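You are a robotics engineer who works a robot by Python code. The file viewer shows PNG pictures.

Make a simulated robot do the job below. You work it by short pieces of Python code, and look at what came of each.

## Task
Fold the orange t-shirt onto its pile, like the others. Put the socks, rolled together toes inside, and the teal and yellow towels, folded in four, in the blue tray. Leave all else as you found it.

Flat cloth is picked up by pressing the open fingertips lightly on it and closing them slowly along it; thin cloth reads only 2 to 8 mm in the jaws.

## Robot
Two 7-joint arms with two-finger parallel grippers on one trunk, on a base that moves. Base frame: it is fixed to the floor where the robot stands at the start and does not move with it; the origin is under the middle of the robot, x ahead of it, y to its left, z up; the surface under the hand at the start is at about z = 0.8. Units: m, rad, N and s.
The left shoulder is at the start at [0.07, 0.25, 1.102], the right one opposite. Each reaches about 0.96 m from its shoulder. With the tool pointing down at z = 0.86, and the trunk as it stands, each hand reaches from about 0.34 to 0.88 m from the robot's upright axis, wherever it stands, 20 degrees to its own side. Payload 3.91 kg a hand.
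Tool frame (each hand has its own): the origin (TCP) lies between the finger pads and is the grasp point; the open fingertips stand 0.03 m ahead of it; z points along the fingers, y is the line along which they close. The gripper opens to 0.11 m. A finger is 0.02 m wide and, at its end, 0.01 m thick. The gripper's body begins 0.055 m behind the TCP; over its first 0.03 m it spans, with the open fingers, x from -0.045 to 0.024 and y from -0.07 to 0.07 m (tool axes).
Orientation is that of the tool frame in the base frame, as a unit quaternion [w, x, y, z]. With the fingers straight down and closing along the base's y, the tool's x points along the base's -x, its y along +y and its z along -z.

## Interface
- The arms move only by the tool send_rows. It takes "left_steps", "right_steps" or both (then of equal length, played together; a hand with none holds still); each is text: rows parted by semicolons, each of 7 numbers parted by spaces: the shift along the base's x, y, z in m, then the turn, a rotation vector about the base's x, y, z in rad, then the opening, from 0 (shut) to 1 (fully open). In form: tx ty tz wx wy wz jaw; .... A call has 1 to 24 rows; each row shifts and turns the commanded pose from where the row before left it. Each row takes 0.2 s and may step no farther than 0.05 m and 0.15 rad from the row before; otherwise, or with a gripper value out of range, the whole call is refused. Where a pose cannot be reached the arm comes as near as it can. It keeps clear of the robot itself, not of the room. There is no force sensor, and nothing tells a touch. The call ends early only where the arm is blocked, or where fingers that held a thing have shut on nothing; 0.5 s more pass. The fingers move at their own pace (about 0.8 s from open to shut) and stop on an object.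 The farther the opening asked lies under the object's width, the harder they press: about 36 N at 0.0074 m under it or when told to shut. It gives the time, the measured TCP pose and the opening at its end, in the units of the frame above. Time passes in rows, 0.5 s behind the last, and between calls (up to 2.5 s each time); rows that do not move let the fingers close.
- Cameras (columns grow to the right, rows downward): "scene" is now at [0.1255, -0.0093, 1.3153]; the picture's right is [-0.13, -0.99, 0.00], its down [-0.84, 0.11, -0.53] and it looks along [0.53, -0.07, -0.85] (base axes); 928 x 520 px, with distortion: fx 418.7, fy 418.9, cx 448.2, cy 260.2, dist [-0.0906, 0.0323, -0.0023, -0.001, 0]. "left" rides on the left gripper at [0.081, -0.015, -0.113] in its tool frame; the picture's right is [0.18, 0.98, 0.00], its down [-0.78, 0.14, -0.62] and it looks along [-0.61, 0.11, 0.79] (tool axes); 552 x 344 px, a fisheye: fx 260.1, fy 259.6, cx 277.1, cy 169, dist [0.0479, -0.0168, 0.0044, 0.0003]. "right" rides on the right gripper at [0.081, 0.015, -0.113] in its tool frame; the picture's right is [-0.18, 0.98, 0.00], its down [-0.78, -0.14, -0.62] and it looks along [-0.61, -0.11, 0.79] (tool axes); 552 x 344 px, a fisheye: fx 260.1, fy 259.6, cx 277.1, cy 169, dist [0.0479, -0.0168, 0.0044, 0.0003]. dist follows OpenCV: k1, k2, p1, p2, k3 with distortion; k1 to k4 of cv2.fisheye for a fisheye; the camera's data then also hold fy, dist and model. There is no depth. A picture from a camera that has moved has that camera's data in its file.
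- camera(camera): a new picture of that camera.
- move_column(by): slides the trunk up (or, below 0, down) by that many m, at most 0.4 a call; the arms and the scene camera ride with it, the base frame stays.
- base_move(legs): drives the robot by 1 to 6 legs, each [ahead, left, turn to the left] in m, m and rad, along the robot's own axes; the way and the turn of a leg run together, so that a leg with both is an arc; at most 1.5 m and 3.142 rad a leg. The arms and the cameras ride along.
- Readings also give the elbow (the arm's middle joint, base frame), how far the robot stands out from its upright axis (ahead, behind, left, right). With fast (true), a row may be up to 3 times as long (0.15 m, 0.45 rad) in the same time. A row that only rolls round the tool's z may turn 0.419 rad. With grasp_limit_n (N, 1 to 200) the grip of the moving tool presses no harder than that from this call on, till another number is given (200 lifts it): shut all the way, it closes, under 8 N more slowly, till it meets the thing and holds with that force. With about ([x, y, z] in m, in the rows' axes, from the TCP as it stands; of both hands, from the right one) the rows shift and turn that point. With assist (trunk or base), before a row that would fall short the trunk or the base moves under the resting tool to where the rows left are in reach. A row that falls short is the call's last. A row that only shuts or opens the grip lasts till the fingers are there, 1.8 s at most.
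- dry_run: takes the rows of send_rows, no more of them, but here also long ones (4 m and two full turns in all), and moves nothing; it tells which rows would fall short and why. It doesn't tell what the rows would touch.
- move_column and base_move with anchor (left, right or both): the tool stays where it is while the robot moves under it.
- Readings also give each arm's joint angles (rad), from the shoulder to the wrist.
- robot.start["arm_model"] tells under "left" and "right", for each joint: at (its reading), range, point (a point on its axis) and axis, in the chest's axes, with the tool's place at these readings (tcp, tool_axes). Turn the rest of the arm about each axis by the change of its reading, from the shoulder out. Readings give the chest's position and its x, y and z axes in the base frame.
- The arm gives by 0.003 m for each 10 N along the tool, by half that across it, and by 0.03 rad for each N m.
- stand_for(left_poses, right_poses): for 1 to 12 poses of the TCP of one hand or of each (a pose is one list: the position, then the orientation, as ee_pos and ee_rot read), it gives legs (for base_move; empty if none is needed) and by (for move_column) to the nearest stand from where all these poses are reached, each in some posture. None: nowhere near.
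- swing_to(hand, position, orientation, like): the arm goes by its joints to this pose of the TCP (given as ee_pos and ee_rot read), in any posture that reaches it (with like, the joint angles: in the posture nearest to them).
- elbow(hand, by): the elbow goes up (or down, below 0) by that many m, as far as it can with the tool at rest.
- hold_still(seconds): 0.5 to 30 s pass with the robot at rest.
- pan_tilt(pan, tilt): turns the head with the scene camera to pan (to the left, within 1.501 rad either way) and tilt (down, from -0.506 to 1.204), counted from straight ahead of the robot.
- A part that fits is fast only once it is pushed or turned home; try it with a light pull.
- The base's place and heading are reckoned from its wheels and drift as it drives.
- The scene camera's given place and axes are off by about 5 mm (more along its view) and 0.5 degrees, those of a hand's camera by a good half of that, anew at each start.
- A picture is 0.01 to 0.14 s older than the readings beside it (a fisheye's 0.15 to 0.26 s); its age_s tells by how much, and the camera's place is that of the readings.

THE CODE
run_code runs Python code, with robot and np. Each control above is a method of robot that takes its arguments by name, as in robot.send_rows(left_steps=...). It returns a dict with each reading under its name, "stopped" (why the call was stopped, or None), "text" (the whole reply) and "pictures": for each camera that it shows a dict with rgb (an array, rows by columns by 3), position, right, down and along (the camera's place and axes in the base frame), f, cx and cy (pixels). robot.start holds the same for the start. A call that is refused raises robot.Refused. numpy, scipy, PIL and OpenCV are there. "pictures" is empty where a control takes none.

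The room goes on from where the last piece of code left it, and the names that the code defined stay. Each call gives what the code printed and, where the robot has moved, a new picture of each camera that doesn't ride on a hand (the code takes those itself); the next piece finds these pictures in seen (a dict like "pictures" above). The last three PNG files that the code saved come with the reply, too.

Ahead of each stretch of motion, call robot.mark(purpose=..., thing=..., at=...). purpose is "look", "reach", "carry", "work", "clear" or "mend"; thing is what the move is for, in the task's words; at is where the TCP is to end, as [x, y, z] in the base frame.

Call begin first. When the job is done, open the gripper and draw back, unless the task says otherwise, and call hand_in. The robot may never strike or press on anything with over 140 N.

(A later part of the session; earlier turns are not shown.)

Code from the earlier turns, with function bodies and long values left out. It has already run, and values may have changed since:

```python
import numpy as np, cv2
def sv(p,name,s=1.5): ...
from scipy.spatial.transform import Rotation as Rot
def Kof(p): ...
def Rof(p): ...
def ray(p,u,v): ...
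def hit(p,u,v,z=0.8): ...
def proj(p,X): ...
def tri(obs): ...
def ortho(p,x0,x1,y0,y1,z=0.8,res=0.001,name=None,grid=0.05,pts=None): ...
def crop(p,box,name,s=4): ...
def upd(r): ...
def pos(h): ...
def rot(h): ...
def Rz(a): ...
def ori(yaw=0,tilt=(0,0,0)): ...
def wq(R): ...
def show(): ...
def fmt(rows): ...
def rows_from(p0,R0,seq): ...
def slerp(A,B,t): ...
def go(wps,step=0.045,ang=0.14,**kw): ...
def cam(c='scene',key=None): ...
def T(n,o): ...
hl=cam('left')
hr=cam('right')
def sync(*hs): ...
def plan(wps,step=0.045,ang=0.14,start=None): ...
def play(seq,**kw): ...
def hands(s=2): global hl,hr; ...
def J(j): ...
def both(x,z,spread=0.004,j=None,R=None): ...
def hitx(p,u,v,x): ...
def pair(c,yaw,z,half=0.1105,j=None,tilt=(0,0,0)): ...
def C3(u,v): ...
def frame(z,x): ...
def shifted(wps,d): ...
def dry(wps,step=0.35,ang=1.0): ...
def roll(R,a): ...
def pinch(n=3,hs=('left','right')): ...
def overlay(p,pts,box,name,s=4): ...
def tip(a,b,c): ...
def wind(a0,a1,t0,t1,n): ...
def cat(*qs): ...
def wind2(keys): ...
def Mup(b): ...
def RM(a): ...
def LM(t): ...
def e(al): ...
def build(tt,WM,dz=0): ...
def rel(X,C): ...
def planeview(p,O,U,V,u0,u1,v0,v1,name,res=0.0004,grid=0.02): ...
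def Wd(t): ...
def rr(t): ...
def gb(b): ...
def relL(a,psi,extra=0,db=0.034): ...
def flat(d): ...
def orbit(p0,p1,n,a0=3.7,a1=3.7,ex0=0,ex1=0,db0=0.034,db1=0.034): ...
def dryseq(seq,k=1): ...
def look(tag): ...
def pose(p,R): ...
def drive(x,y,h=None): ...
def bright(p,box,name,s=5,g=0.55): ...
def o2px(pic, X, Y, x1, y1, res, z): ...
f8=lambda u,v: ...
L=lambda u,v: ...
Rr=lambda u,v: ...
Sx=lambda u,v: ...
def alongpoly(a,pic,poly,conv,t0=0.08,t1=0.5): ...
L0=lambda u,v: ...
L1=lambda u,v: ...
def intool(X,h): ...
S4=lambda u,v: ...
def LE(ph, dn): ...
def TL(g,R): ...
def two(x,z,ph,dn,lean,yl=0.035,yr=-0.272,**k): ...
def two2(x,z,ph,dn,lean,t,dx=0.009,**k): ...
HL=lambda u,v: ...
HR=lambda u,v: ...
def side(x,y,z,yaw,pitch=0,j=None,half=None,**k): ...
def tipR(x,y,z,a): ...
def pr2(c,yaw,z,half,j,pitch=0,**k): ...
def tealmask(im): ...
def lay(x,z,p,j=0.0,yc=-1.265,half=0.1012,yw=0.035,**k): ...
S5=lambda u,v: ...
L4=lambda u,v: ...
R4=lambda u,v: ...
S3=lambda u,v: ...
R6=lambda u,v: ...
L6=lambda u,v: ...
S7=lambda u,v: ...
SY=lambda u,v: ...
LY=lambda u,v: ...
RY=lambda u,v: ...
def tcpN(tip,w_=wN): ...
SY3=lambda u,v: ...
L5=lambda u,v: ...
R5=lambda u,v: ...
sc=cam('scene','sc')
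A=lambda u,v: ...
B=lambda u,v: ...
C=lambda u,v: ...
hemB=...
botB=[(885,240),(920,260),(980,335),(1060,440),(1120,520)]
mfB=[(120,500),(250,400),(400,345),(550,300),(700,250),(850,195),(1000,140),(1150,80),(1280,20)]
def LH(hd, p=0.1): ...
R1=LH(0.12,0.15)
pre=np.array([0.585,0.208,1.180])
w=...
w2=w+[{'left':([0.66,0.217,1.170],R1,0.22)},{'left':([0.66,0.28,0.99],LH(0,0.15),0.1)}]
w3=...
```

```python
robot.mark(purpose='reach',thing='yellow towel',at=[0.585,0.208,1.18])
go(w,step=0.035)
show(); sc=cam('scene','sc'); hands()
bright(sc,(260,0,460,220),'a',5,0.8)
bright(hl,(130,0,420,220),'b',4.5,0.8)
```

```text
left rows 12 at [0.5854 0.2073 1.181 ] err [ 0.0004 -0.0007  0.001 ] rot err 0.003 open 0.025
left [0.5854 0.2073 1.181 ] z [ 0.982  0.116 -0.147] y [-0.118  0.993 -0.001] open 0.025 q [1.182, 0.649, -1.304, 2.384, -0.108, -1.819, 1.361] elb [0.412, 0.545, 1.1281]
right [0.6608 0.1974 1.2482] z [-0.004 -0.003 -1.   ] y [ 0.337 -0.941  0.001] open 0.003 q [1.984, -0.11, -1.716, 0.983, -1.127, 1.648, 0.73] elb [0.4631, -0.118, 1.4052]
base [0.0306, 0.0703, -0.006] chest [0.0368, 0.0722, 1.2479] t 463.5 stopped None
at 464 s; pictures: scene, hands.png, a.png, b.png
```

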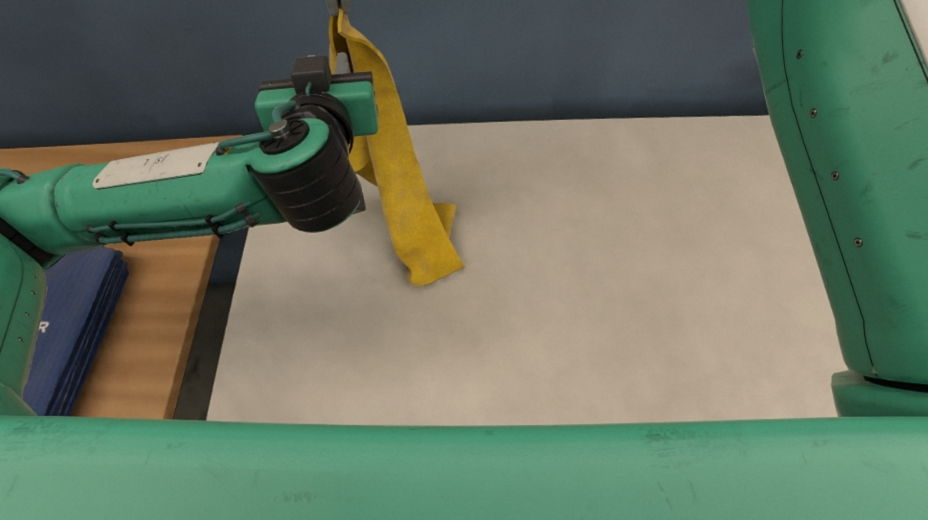

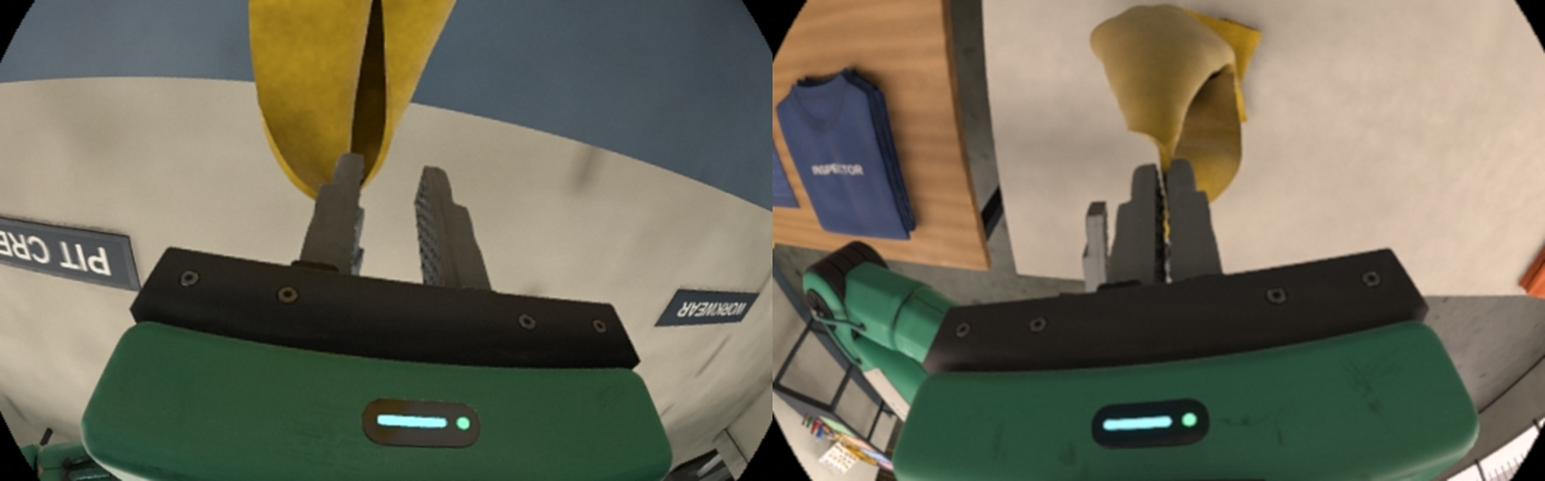

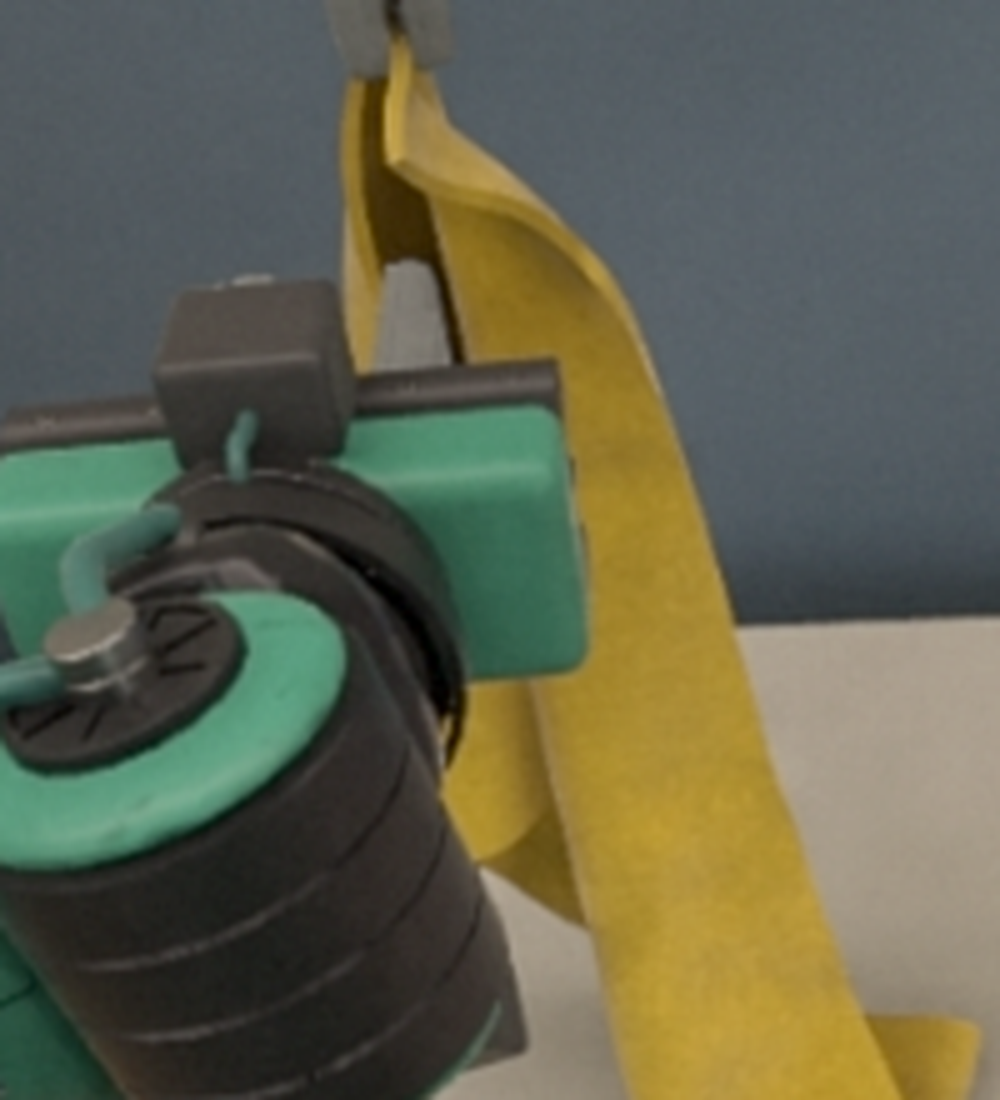

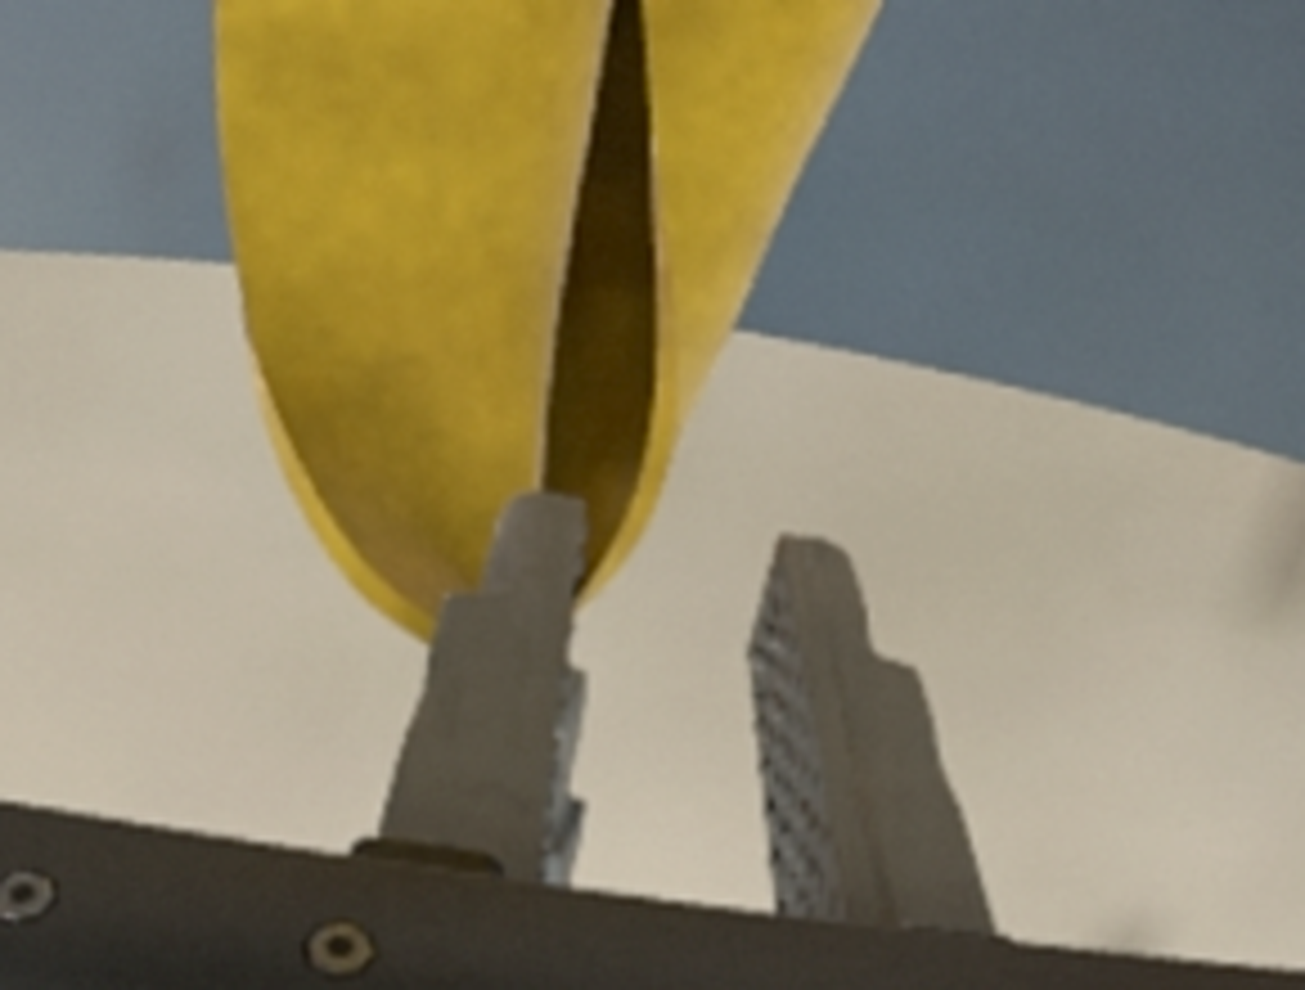

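```python
B=lambda u,v:(hl,130+u/4.5,v/4.5)
for nm,pts,x in [('fold',[(545,470),(552,350),(570,220),(600,50)],0.640),('hem',[(600,570),(640,490),(656,350),(655,220),(643,50)],0.657)]:
    for q in pts:
        X=hitx(*B(*q),x); print(nm,q,X.round(4),intool(X,'left'))
for q in [(585,497),(520,493),(780,537),(840,548)]:
    X=hitx(*B(*q),0.613); print('tip',q,X.round(4),intool(X,'left'))
```

```text
fold (545, 470) [0.64   0.1952 1.1674] [ 0.0057 -0.0184  0.0542]
fold (552, 350) [0.64   0.1935 1.1487] [ 0.0243 -0.0201  0.0568]
fold (570, 220) [0.64   0.193  1.1291] [ 0.0436 -0.0205  0.0596]
fold (600, 50) [0.64   0.1931 1.1041] [ 0.0684 -0.0204  0.0633]
hem (600, 570) [0.657  0.2089 1.1891] [-0.0185 -0.0068  0.0693]
hem (640, 490) [0.657  0.2133 1.1736] [-0.0033 -0.0024  0.0721]
hem (656, 350) [0.657  0.2117 1.1492] [ 0.0209 -0.004   0.0755]
hem (655, 220) [0.657  0.2077 1.1281] [ 0.0419 -0.008   0.0782]
hem (643, 50) [0.657  0.2009 1.1016] [ 0.0682 -0.0147  0.0813]
tip (585, 497) [0.613  0.1985 1.1627] [ 0.0143 -0.0119  0.0288]
tip (520, 493) [0.613  0.19   1.1632] [ 0.0139 -0.0204  0.0277]
tip (780, 537) [0.613  0.2259 1.1647] [0.0118 0.0153 0.0317]
tip (840, 548) [0.613  0.2348 1.165 ] [0.0113 0.0241 0.0327]
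at 464 s; pictures: none, as the robot has not moved
```

```python
M1=R1.as_matrix()
p1=pre+0.0045*M1[:,1]+0.025*M1[:,2]; p2=pre+0.0055*M1[:,1]+0.076*M1[:,2]
robot.mark(purpose='reach',thing='yellow towel',at=[float(v) for v in p2])
go([{'left':(p1,R1,0.22)},{'left':(p2,R1,0.22)}],step=0.02)
show(); sc=cam('scene','sc'); hands()
bright(sc,(260,0,460,220),'a',4,0.8)
bright(hl,(130,0,420,220),'b',4,0.8)
```

```text
left rows 5 at [0.6595 0.2222 1.1697] err [ 0.0006 -0.0003  0.0011] rot err 0.002 open 0.025
left [0.6595 0.2222 1.1697] z [ 0.982  0.117 -0.15 ] y [-0.119  0.993 -0.002] open 0.025 q [1.178, 0.684, -1.276, 2.194, -0.082, -1.595, 1.368] elb [0.4039, 0.557, 1.1299]
right [0.6607 0.1979 1.2483] z [-0.004 -0.003 -1.   ] y [ 0.337 -0.941  0.001] open 0.003 q [1.986, -0.11, -1.716, 0.983, -1.126, 1.648, 0.728] elb [0.4631, -0.118, 1.4052]
base [0.0306, 0.0704, -0.006] chest [0.0365, 0.073, 1.2474] t 465.7 stopped None
at 466 s; pictures: scene, hands.png, a.png, b.png
```

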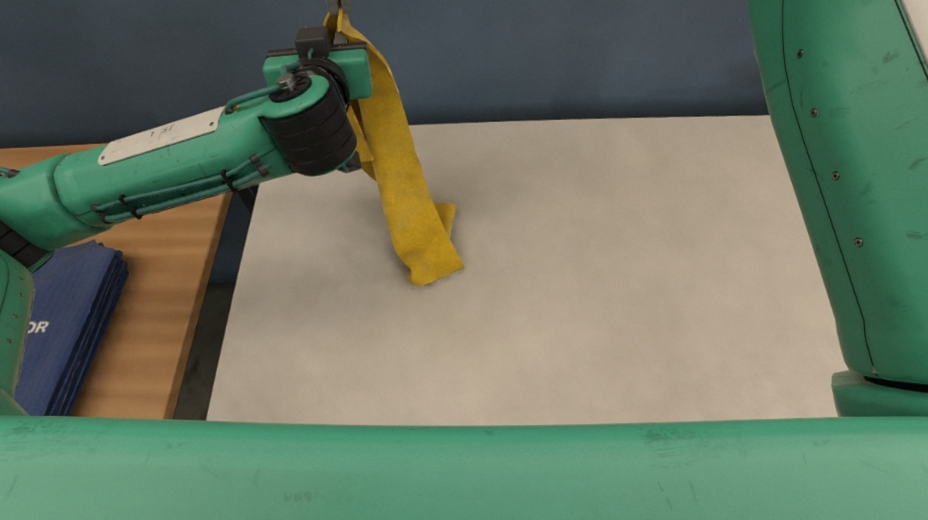

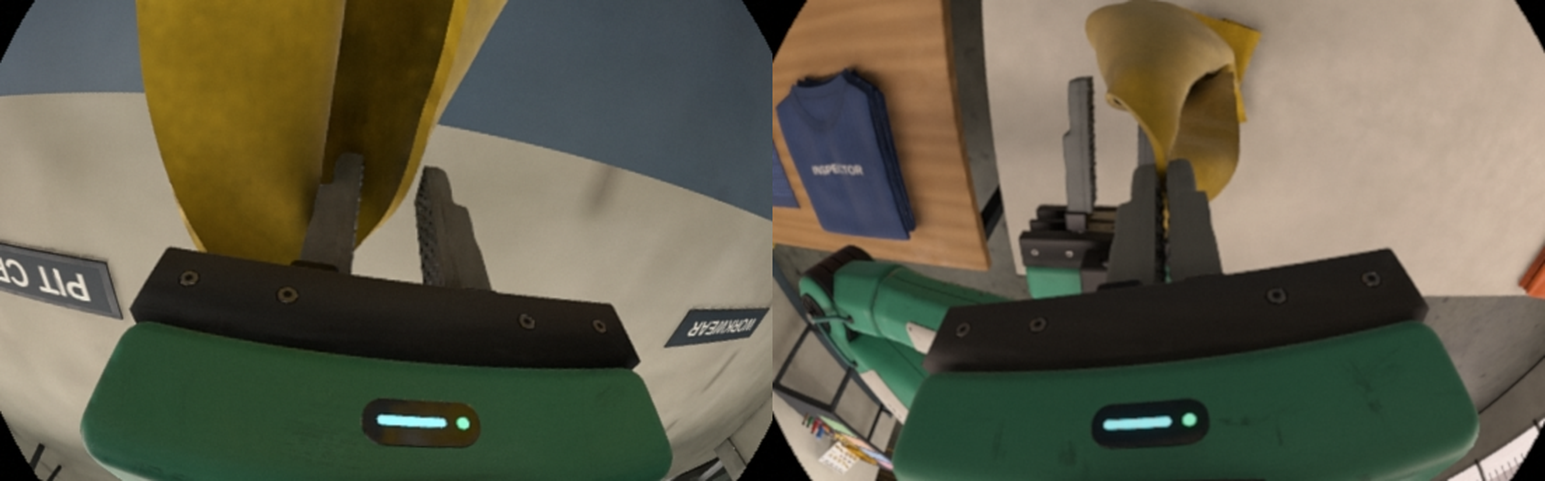

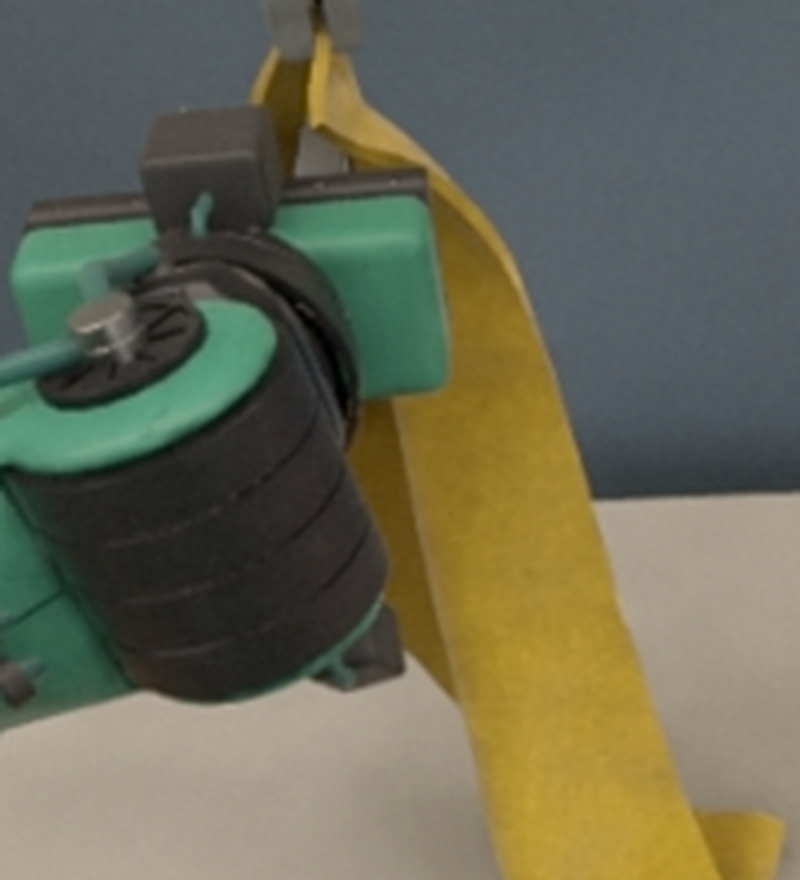

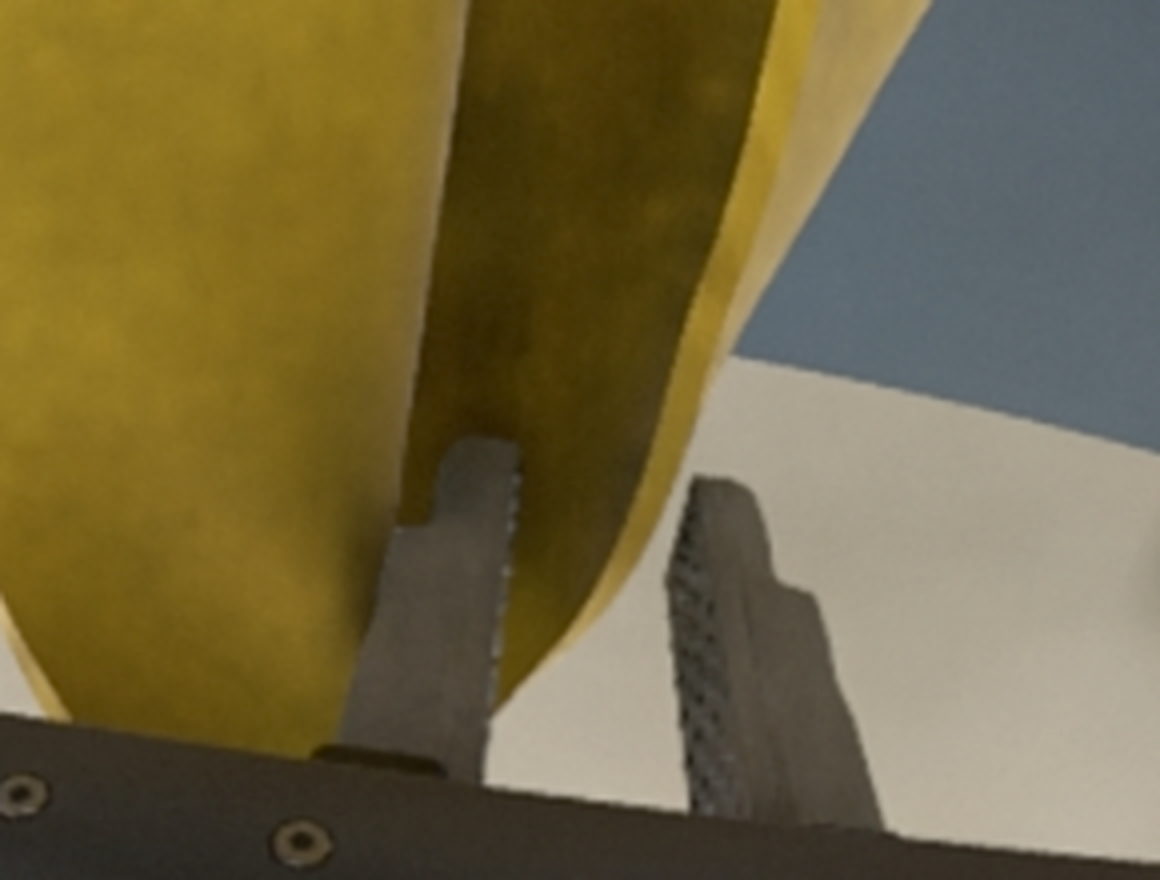

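```python
sc=cam('scene','sc'); hands()
bright(sc,(290,60,430,220),'a',6,0.7)
bright(hr,(190,0,370,190),'c',5,0.8)
B=lambda u,v:(hl,130+u/4,v/4)
for q in [(560,650),(620,560),(660,440),(700,300),(750,150),(790,0)]:
    print(q,[hitx(*B(*q),x).round(3) for x in (0.66,0.68,0.70)])
```

```text
(560, 650) [array([0.66 , 0.219, 1.171]), array([0.68 , 0.223, 1.182]), array([0.7  , 0.227, 1.193])]
(620, 560) [array([0.66 , 0.224, 1.157]), array([0.68 , 0.229, 1.166]), array([0.7  , 0.234, 1.174])]
(660, 440) [array([0.66 , 0.226, 1.141]), array([0.68 , 0.231, 1.146]), array([0.7  , 0.237, 1.152])]
(700, 300) [array([0.66 , 0.227, 1.123]), array([0.68 , 0.233, 1.125]), array([0.7  , 0.238, 1.128])]
(750, 150) [array([0.66 , 0.229, 1.104]), array([0.68 , 0.235, 1.104]), array([0.7  , 0.241, 1.103])]
(790, 0) [array([0.66 , 0.23 , 1.086]), array([0.68 , 0.236, 1.082]), array([0.7  , 0.242, 1.079])]
at 469 s; pictures: hands.png, a.png, c.png
```

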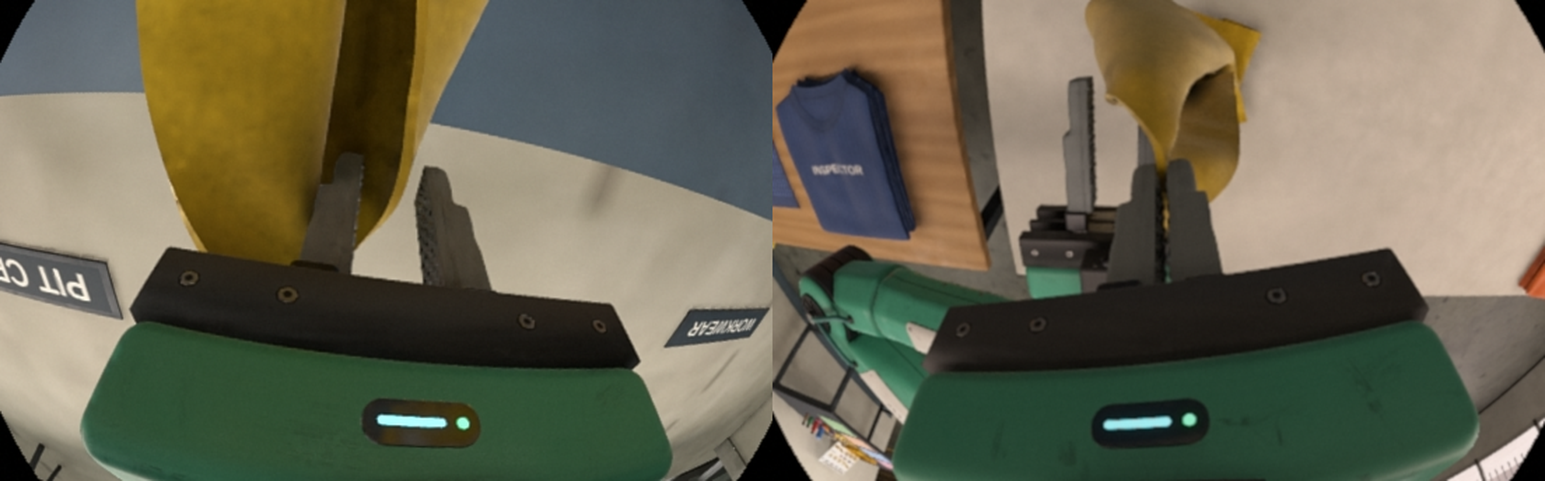

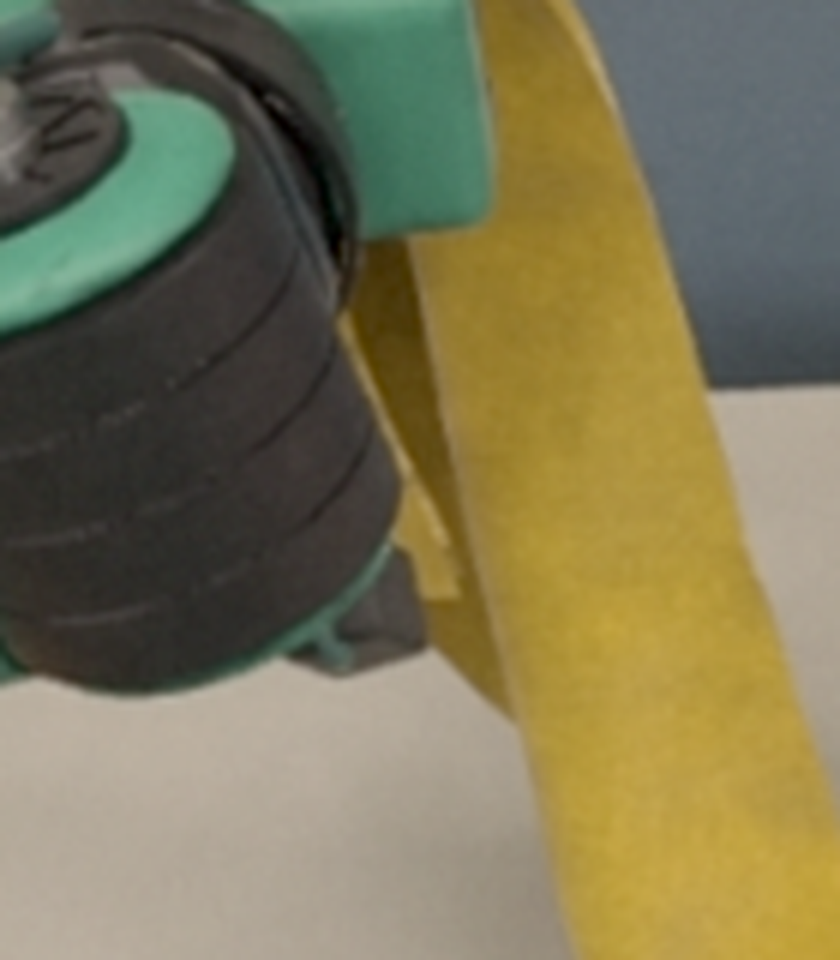

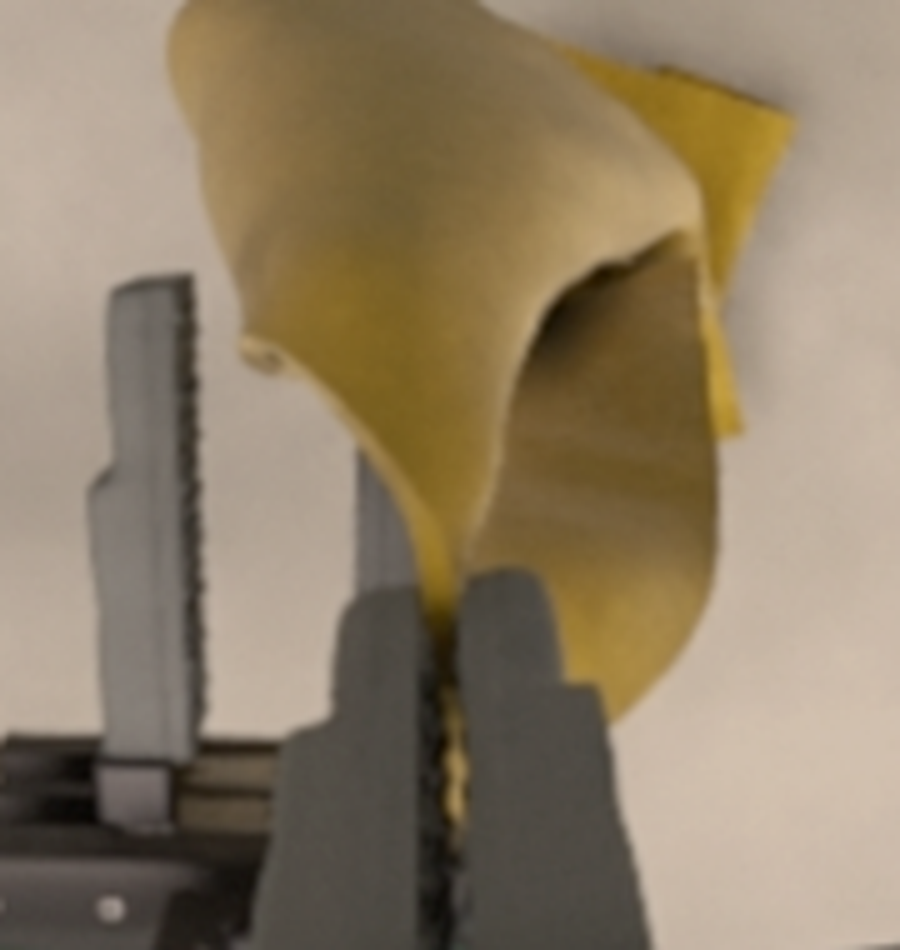

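```python
R2=LH(0.12,0.08)
robot.mark(purpose='reach',thing='yellow towel',at=[0.666,0.229,1.025])
go([{'left':([0.668,0.226,1.11],R1,0.20)},{'left':([0.666,0.229,1.025],R2,0.20)}],step=0.02)
show(); sc=cam('scene','sc'); hands()
bright(sc,(260,0,460,220),'a',4,0.8)
bright(hl,(130,0,420,220),'b',4,0.8)
```

```text
left rows 8 at [0.6659 0.228  1.0252] err [-0.0001 -0.001   0.0002] rot err 0.006 open 0.0219
left [0.6659 0.228  1.0252] z [ 0.99   0.123 -0.076] y [-0.123  0.992  0.003] open 0.0219 q [0.962, 0.691, -1.45, 2.033, -0.469, -1.45, 1.597] elb [0.3691, 0.5589, 1.0669]
right [0.661  0.198  1.2481] z [-0.004 -0.003 -1.   ] y [ 0.337 -0.941  0.001] open 0.003 q [1.984, -0.108, -1.716, 0.983, -1.127, 1.648, 0.728] elb [0.4631, -0.118, 1.4052]
base [0.0306, 0.0704, -0.006] chest [0.0365, 0.073, 1.2479] t 470.5 stopped None
at 471 s; pictures: scene, hands.png, a.png, b.png
```

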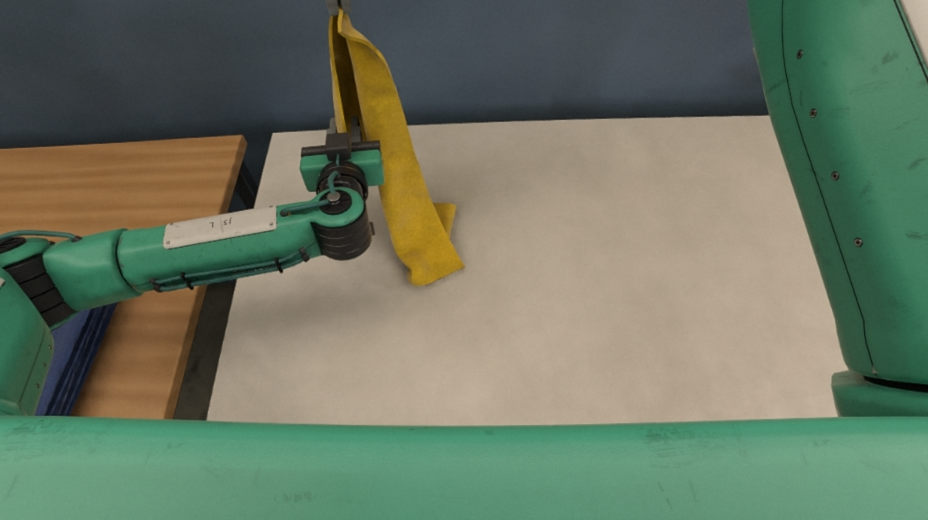

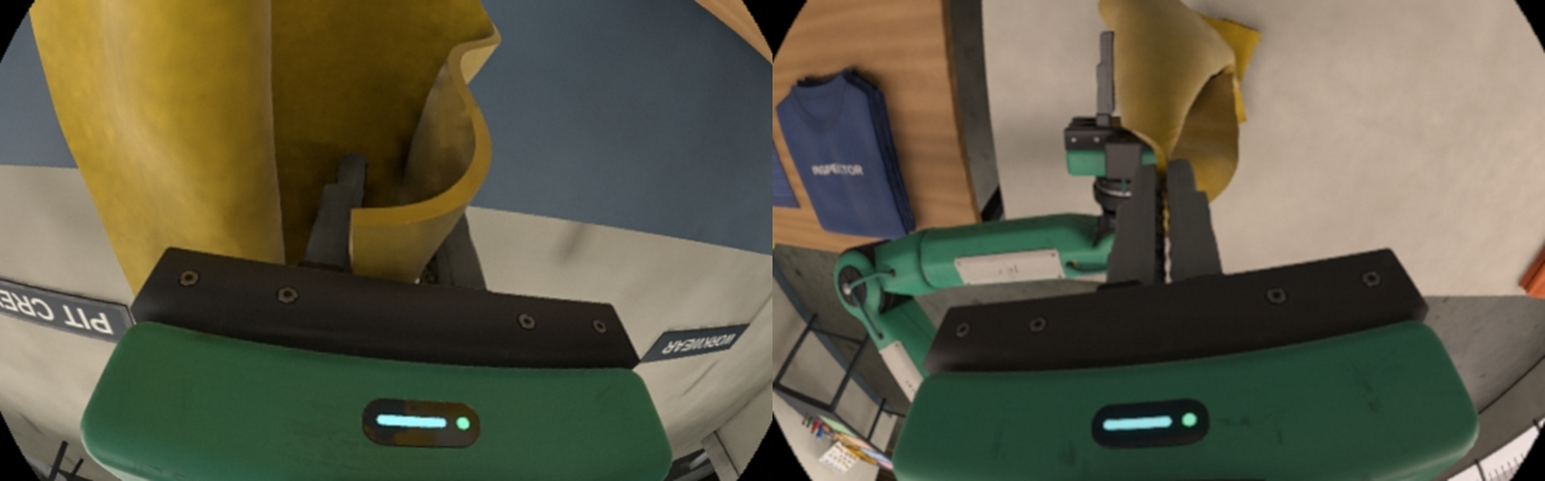

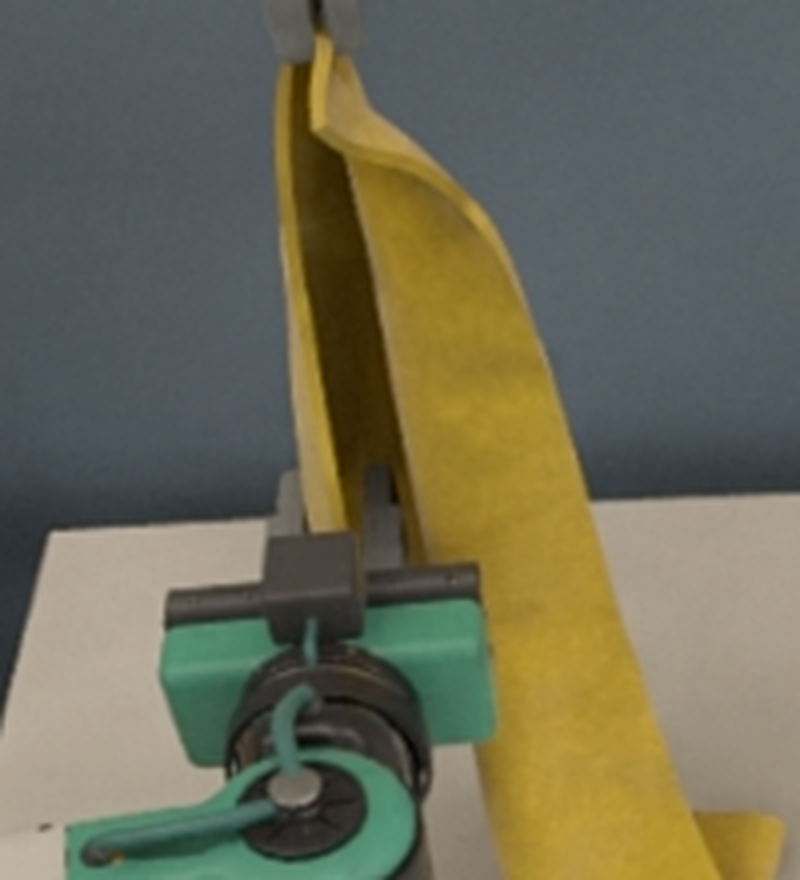

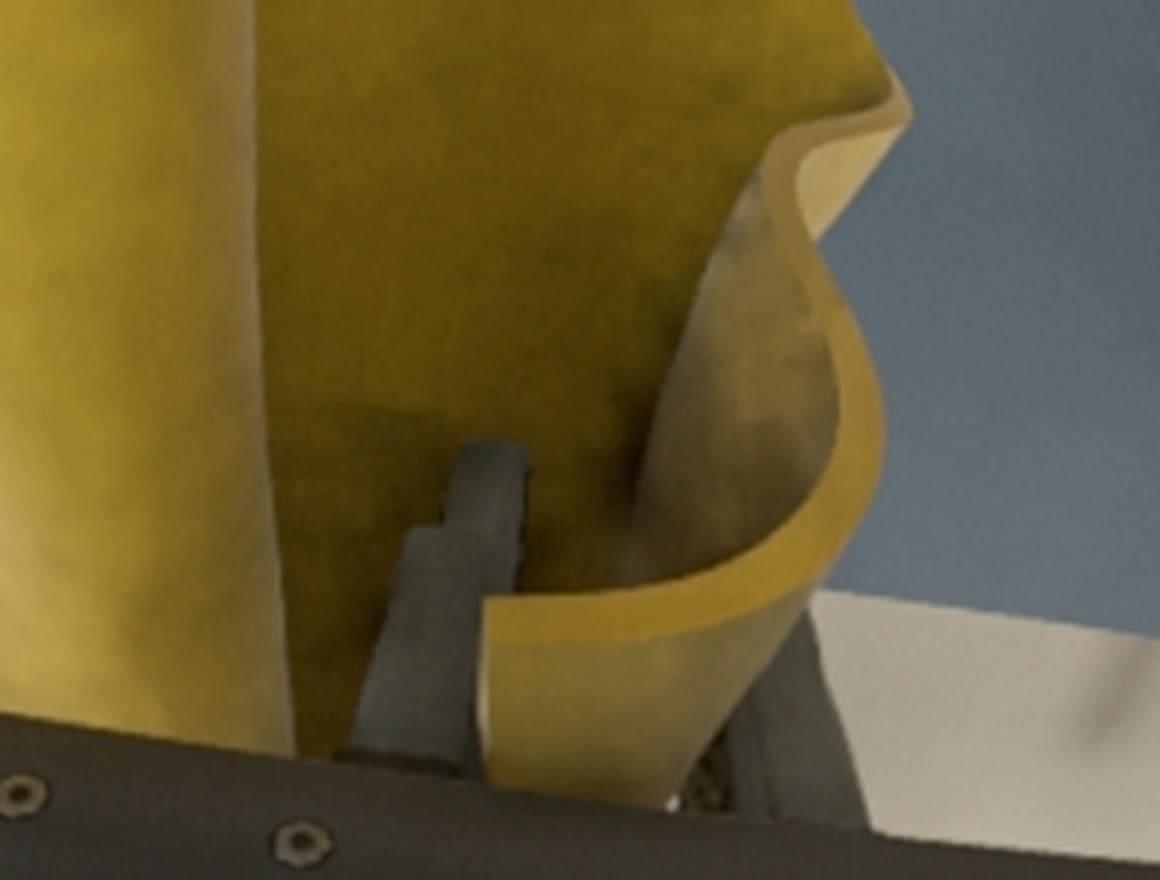

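```python
A=lambda u,v:(sc,260+u/4,v/4); B=lambda u,v:(hl,130+u/4,v/4)
gr=pos('right')+np.array([0,0,-0.018])
for q in [(484,620),(650,612),(780,570),(858,420),(785,165)]:
    d=ray(*B(*q))
    for t in (0.06,0.075,0.09,0.105,0.12):
        X=hl['position']+t*d; print(q,t,X.round(3),intool(X,'left'),'dist to right grip %.3f'%np.linalg.norm(X-gr))
for a in [(283,150),(295,280),(315,420),(335,520)]:
    print(a,[hitx(*A(*a),x).round(3) for x in (0.63,0.645,0.66)])
bright(hr,(190,0,370,190),'c',5,0.8)
```

```text
(484, 620) 0.06 [0.601 0.206 0.984] [ 0.0463 -0.0142 -0.0636] dist to right grip 0.253
(484, 620) 0.075 [0.614 0.207 0.992] [ 0.0376 -0.0142 -0.0513] dist to right grip 0.243
(484, 620) 0.09 [0.627 0.209 0.999] [ 0.0289 -0.0142 -0.0391] dist to right grip 0.234
(484, 620) 0.105 [0.64  0.21  1.007] [ 0.0203 -0.0142 -0.0268] dist to right grip 0.225
(484, 620) 0.12 [0.652 0.212 1.015] [ 0.0116 -0.0142 -0.0146] dist to right grip 0.216
(650, 612) 0.06 [0.6   0.215 0.982] [ 0.0482 -0.0049 -0.0631] dist to right grip 0.256
(650, 612) 0.075 [0.613 0.219 0.989] [ 0.0401 -0.0025 -0.0507] dist to right grip 0.247
(650, 612) 0.09 [0.626 0.223 0.996] [ 0.0319 -0.0002 -0.0384] dist to right grip 0.238
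(650, 612) 0.105 [0.638 0.227 1.004] [ 0.0237  0.0022 -0.026 ] dist to right grip 0.230
(650, 612) 0.12 [0.651 0.231 1.011] [ 0.0156  0.0045 -0.0136] dist to right grip 0.222
(780, 570) 0.06 [0.6   0.222 0.978] [ 0.052   0.002  -0.0625] dist to right grip 0.260
(780, 570) 0.075 [0.612 0.228 0.984] [ 0.0448  0.006  -0.05  ] dist to right grip 0.252
(780, 570) 0.09 [0.625 0.233 0.991] [ 0.0376  0.01   -0.0375] dist to right grip 0.245
(780, 570) 0.105 [0.637 0.239 0.997] [ 0.0304  0.0141 -0.0249] dist to right grip 0.238
(780, 570) 0.12 [0.65  0.244 1.003] [ 0.0232  0.0181 -0.0124] dist to right grip 0.232
(858, 420) 0.06 [0.602 0.225 0.969] [ 0.0607  0.0046 -0.0593] dist to right grip 0.269
(858, 420) 0.075 [0.615 0.231 0.973] [ 0.0557  0.0093 -0.046 ] dist to right grip 0.263
(858, 420) 0.09 [0.628 0.238 0.977] [ 0.0507  0.0141 -0.0326] dist to right grip 0.258
(858, 420) 0.105 [0.641 0.244 0.981] [ 0.0456  0.0188 -0.0193] dist to right grip 0.254
(858, 420) 0.12 [0.654 0.25  0.985] [ 0.0406  0.0235 -0.006 ] dist to right grip 0.250
(785, 165) 0.06 [0.607 0.219 0.957] [ 0.0729 -0.0021 -0.0543] dist to right grip 0.280
(785, 165) 0.075 [0.621 0.224 0.957] [ 0.071   0.0009 -0.0398] dist to right grip 0.277
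(785, 165) 0.09 [0.635 0.228 0.958] [ 0.069   0.0039 -0.0252] dist to right grip 0.275
(785, 165) 0.105 [0.649 0.233 0.959] [ 0.067   0.007  -0.0107] dist to right grip 0.273
(785, 165) 0.12 [0.664 0.238 0.96 ] [0.065  0.01   0.0039] dist to right grip 0.273
(283, 150) [array([0.63 , 0.204, 1.202]), array([0.645, 0.208, 1.194]), array([0.66 , 0.212, 1.186])]
(295, 280) [array([0.63 , 0.21 , 1.161]), array([0.645, 0.214, 1.151]), array([0.66 , 0.218, 1.141])]
(315, 420) [array([0.63 , 0.214, 1.109]), array([0.645, 0.219, 1.098]), array([0.66 , 0.223, 1.086])]
(335, 520) [array([0.63 , 0.216, 1.066]), array([0.645, 0.221, 1.054]), array([0.66 , 0.225, 1.041])]
at 471 s; pictures: c.png
```

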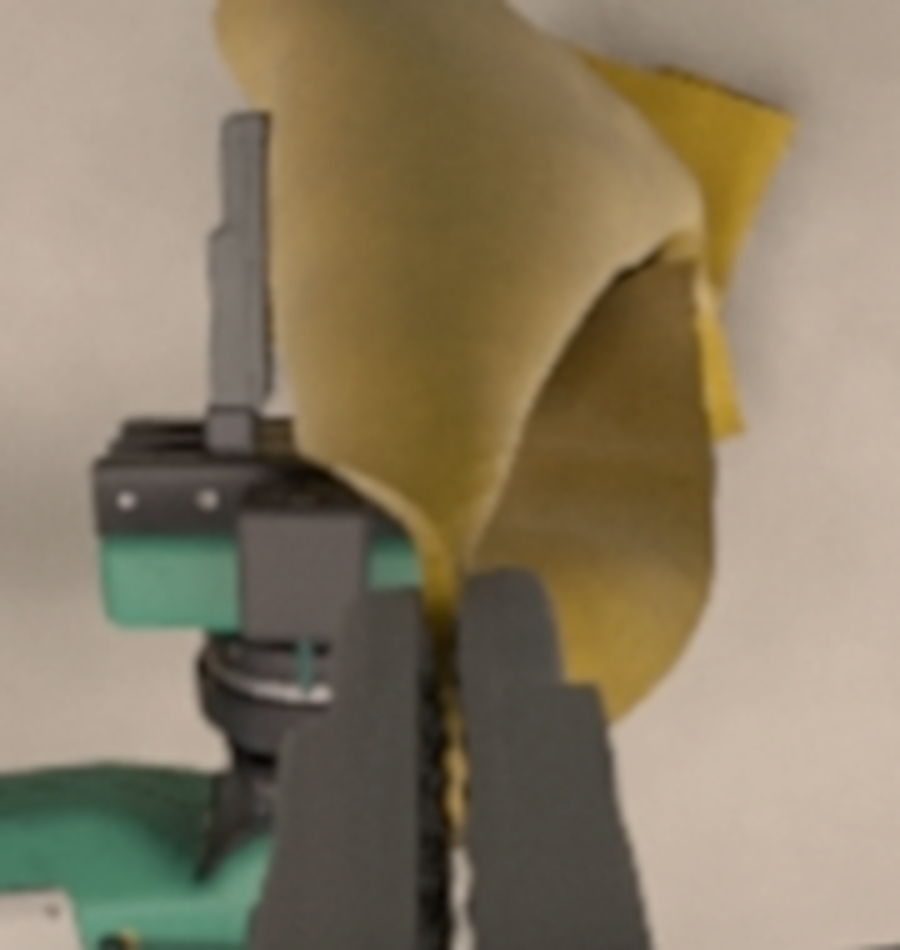

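```python
R3=LH(0.0,0.08)
p3=np.array([0.622,0.236,1.017])
robot.mark(purpose='reach',thing='yellow towel',at=[float(v) for v in p3])
go([{'left':(p3,R3,0.125)}],step=0.012)
show(); sc=cam('scene','sc'); hands()
bright(sc,(260,0,460,220),'a',4,0.8)
bright(hl,(130,0,420,220),'b',4,0.8)
```

```text
left rows 4 at [0.6224 0.2351 1.0179] err [ 0.0004 -0.0009  0.0009] rot err 0.004 open 0.0139
left [0.6224 0.2351 1.0179] z [ 0.997 -0.001 -0.083] y [ 0.001  1.    -0.001] open 0.0139 q [0.929, 0.798, -1.494, 2.161, -0.518, -1.37, 1.627] elb [0.3412, 0.5921, 1.0731]
right [0.6608 0.198  1.2483] z [-0.004 -0.003 -1.   ] y [ 0.337 -0.941  0.001] open 0.003 q [1.984, -0.108, -1.716, 0.983, -1.126, 1.648, 0.728] elb [0.4629, -0.118, 1.404]
base [0.0307, 0.0704, -0.006] chest [0.0361, 0.0731, 1.2474] t 472.4 stopped None
at 473 s; pictures: scene, hands.png, a.png, b.png
```

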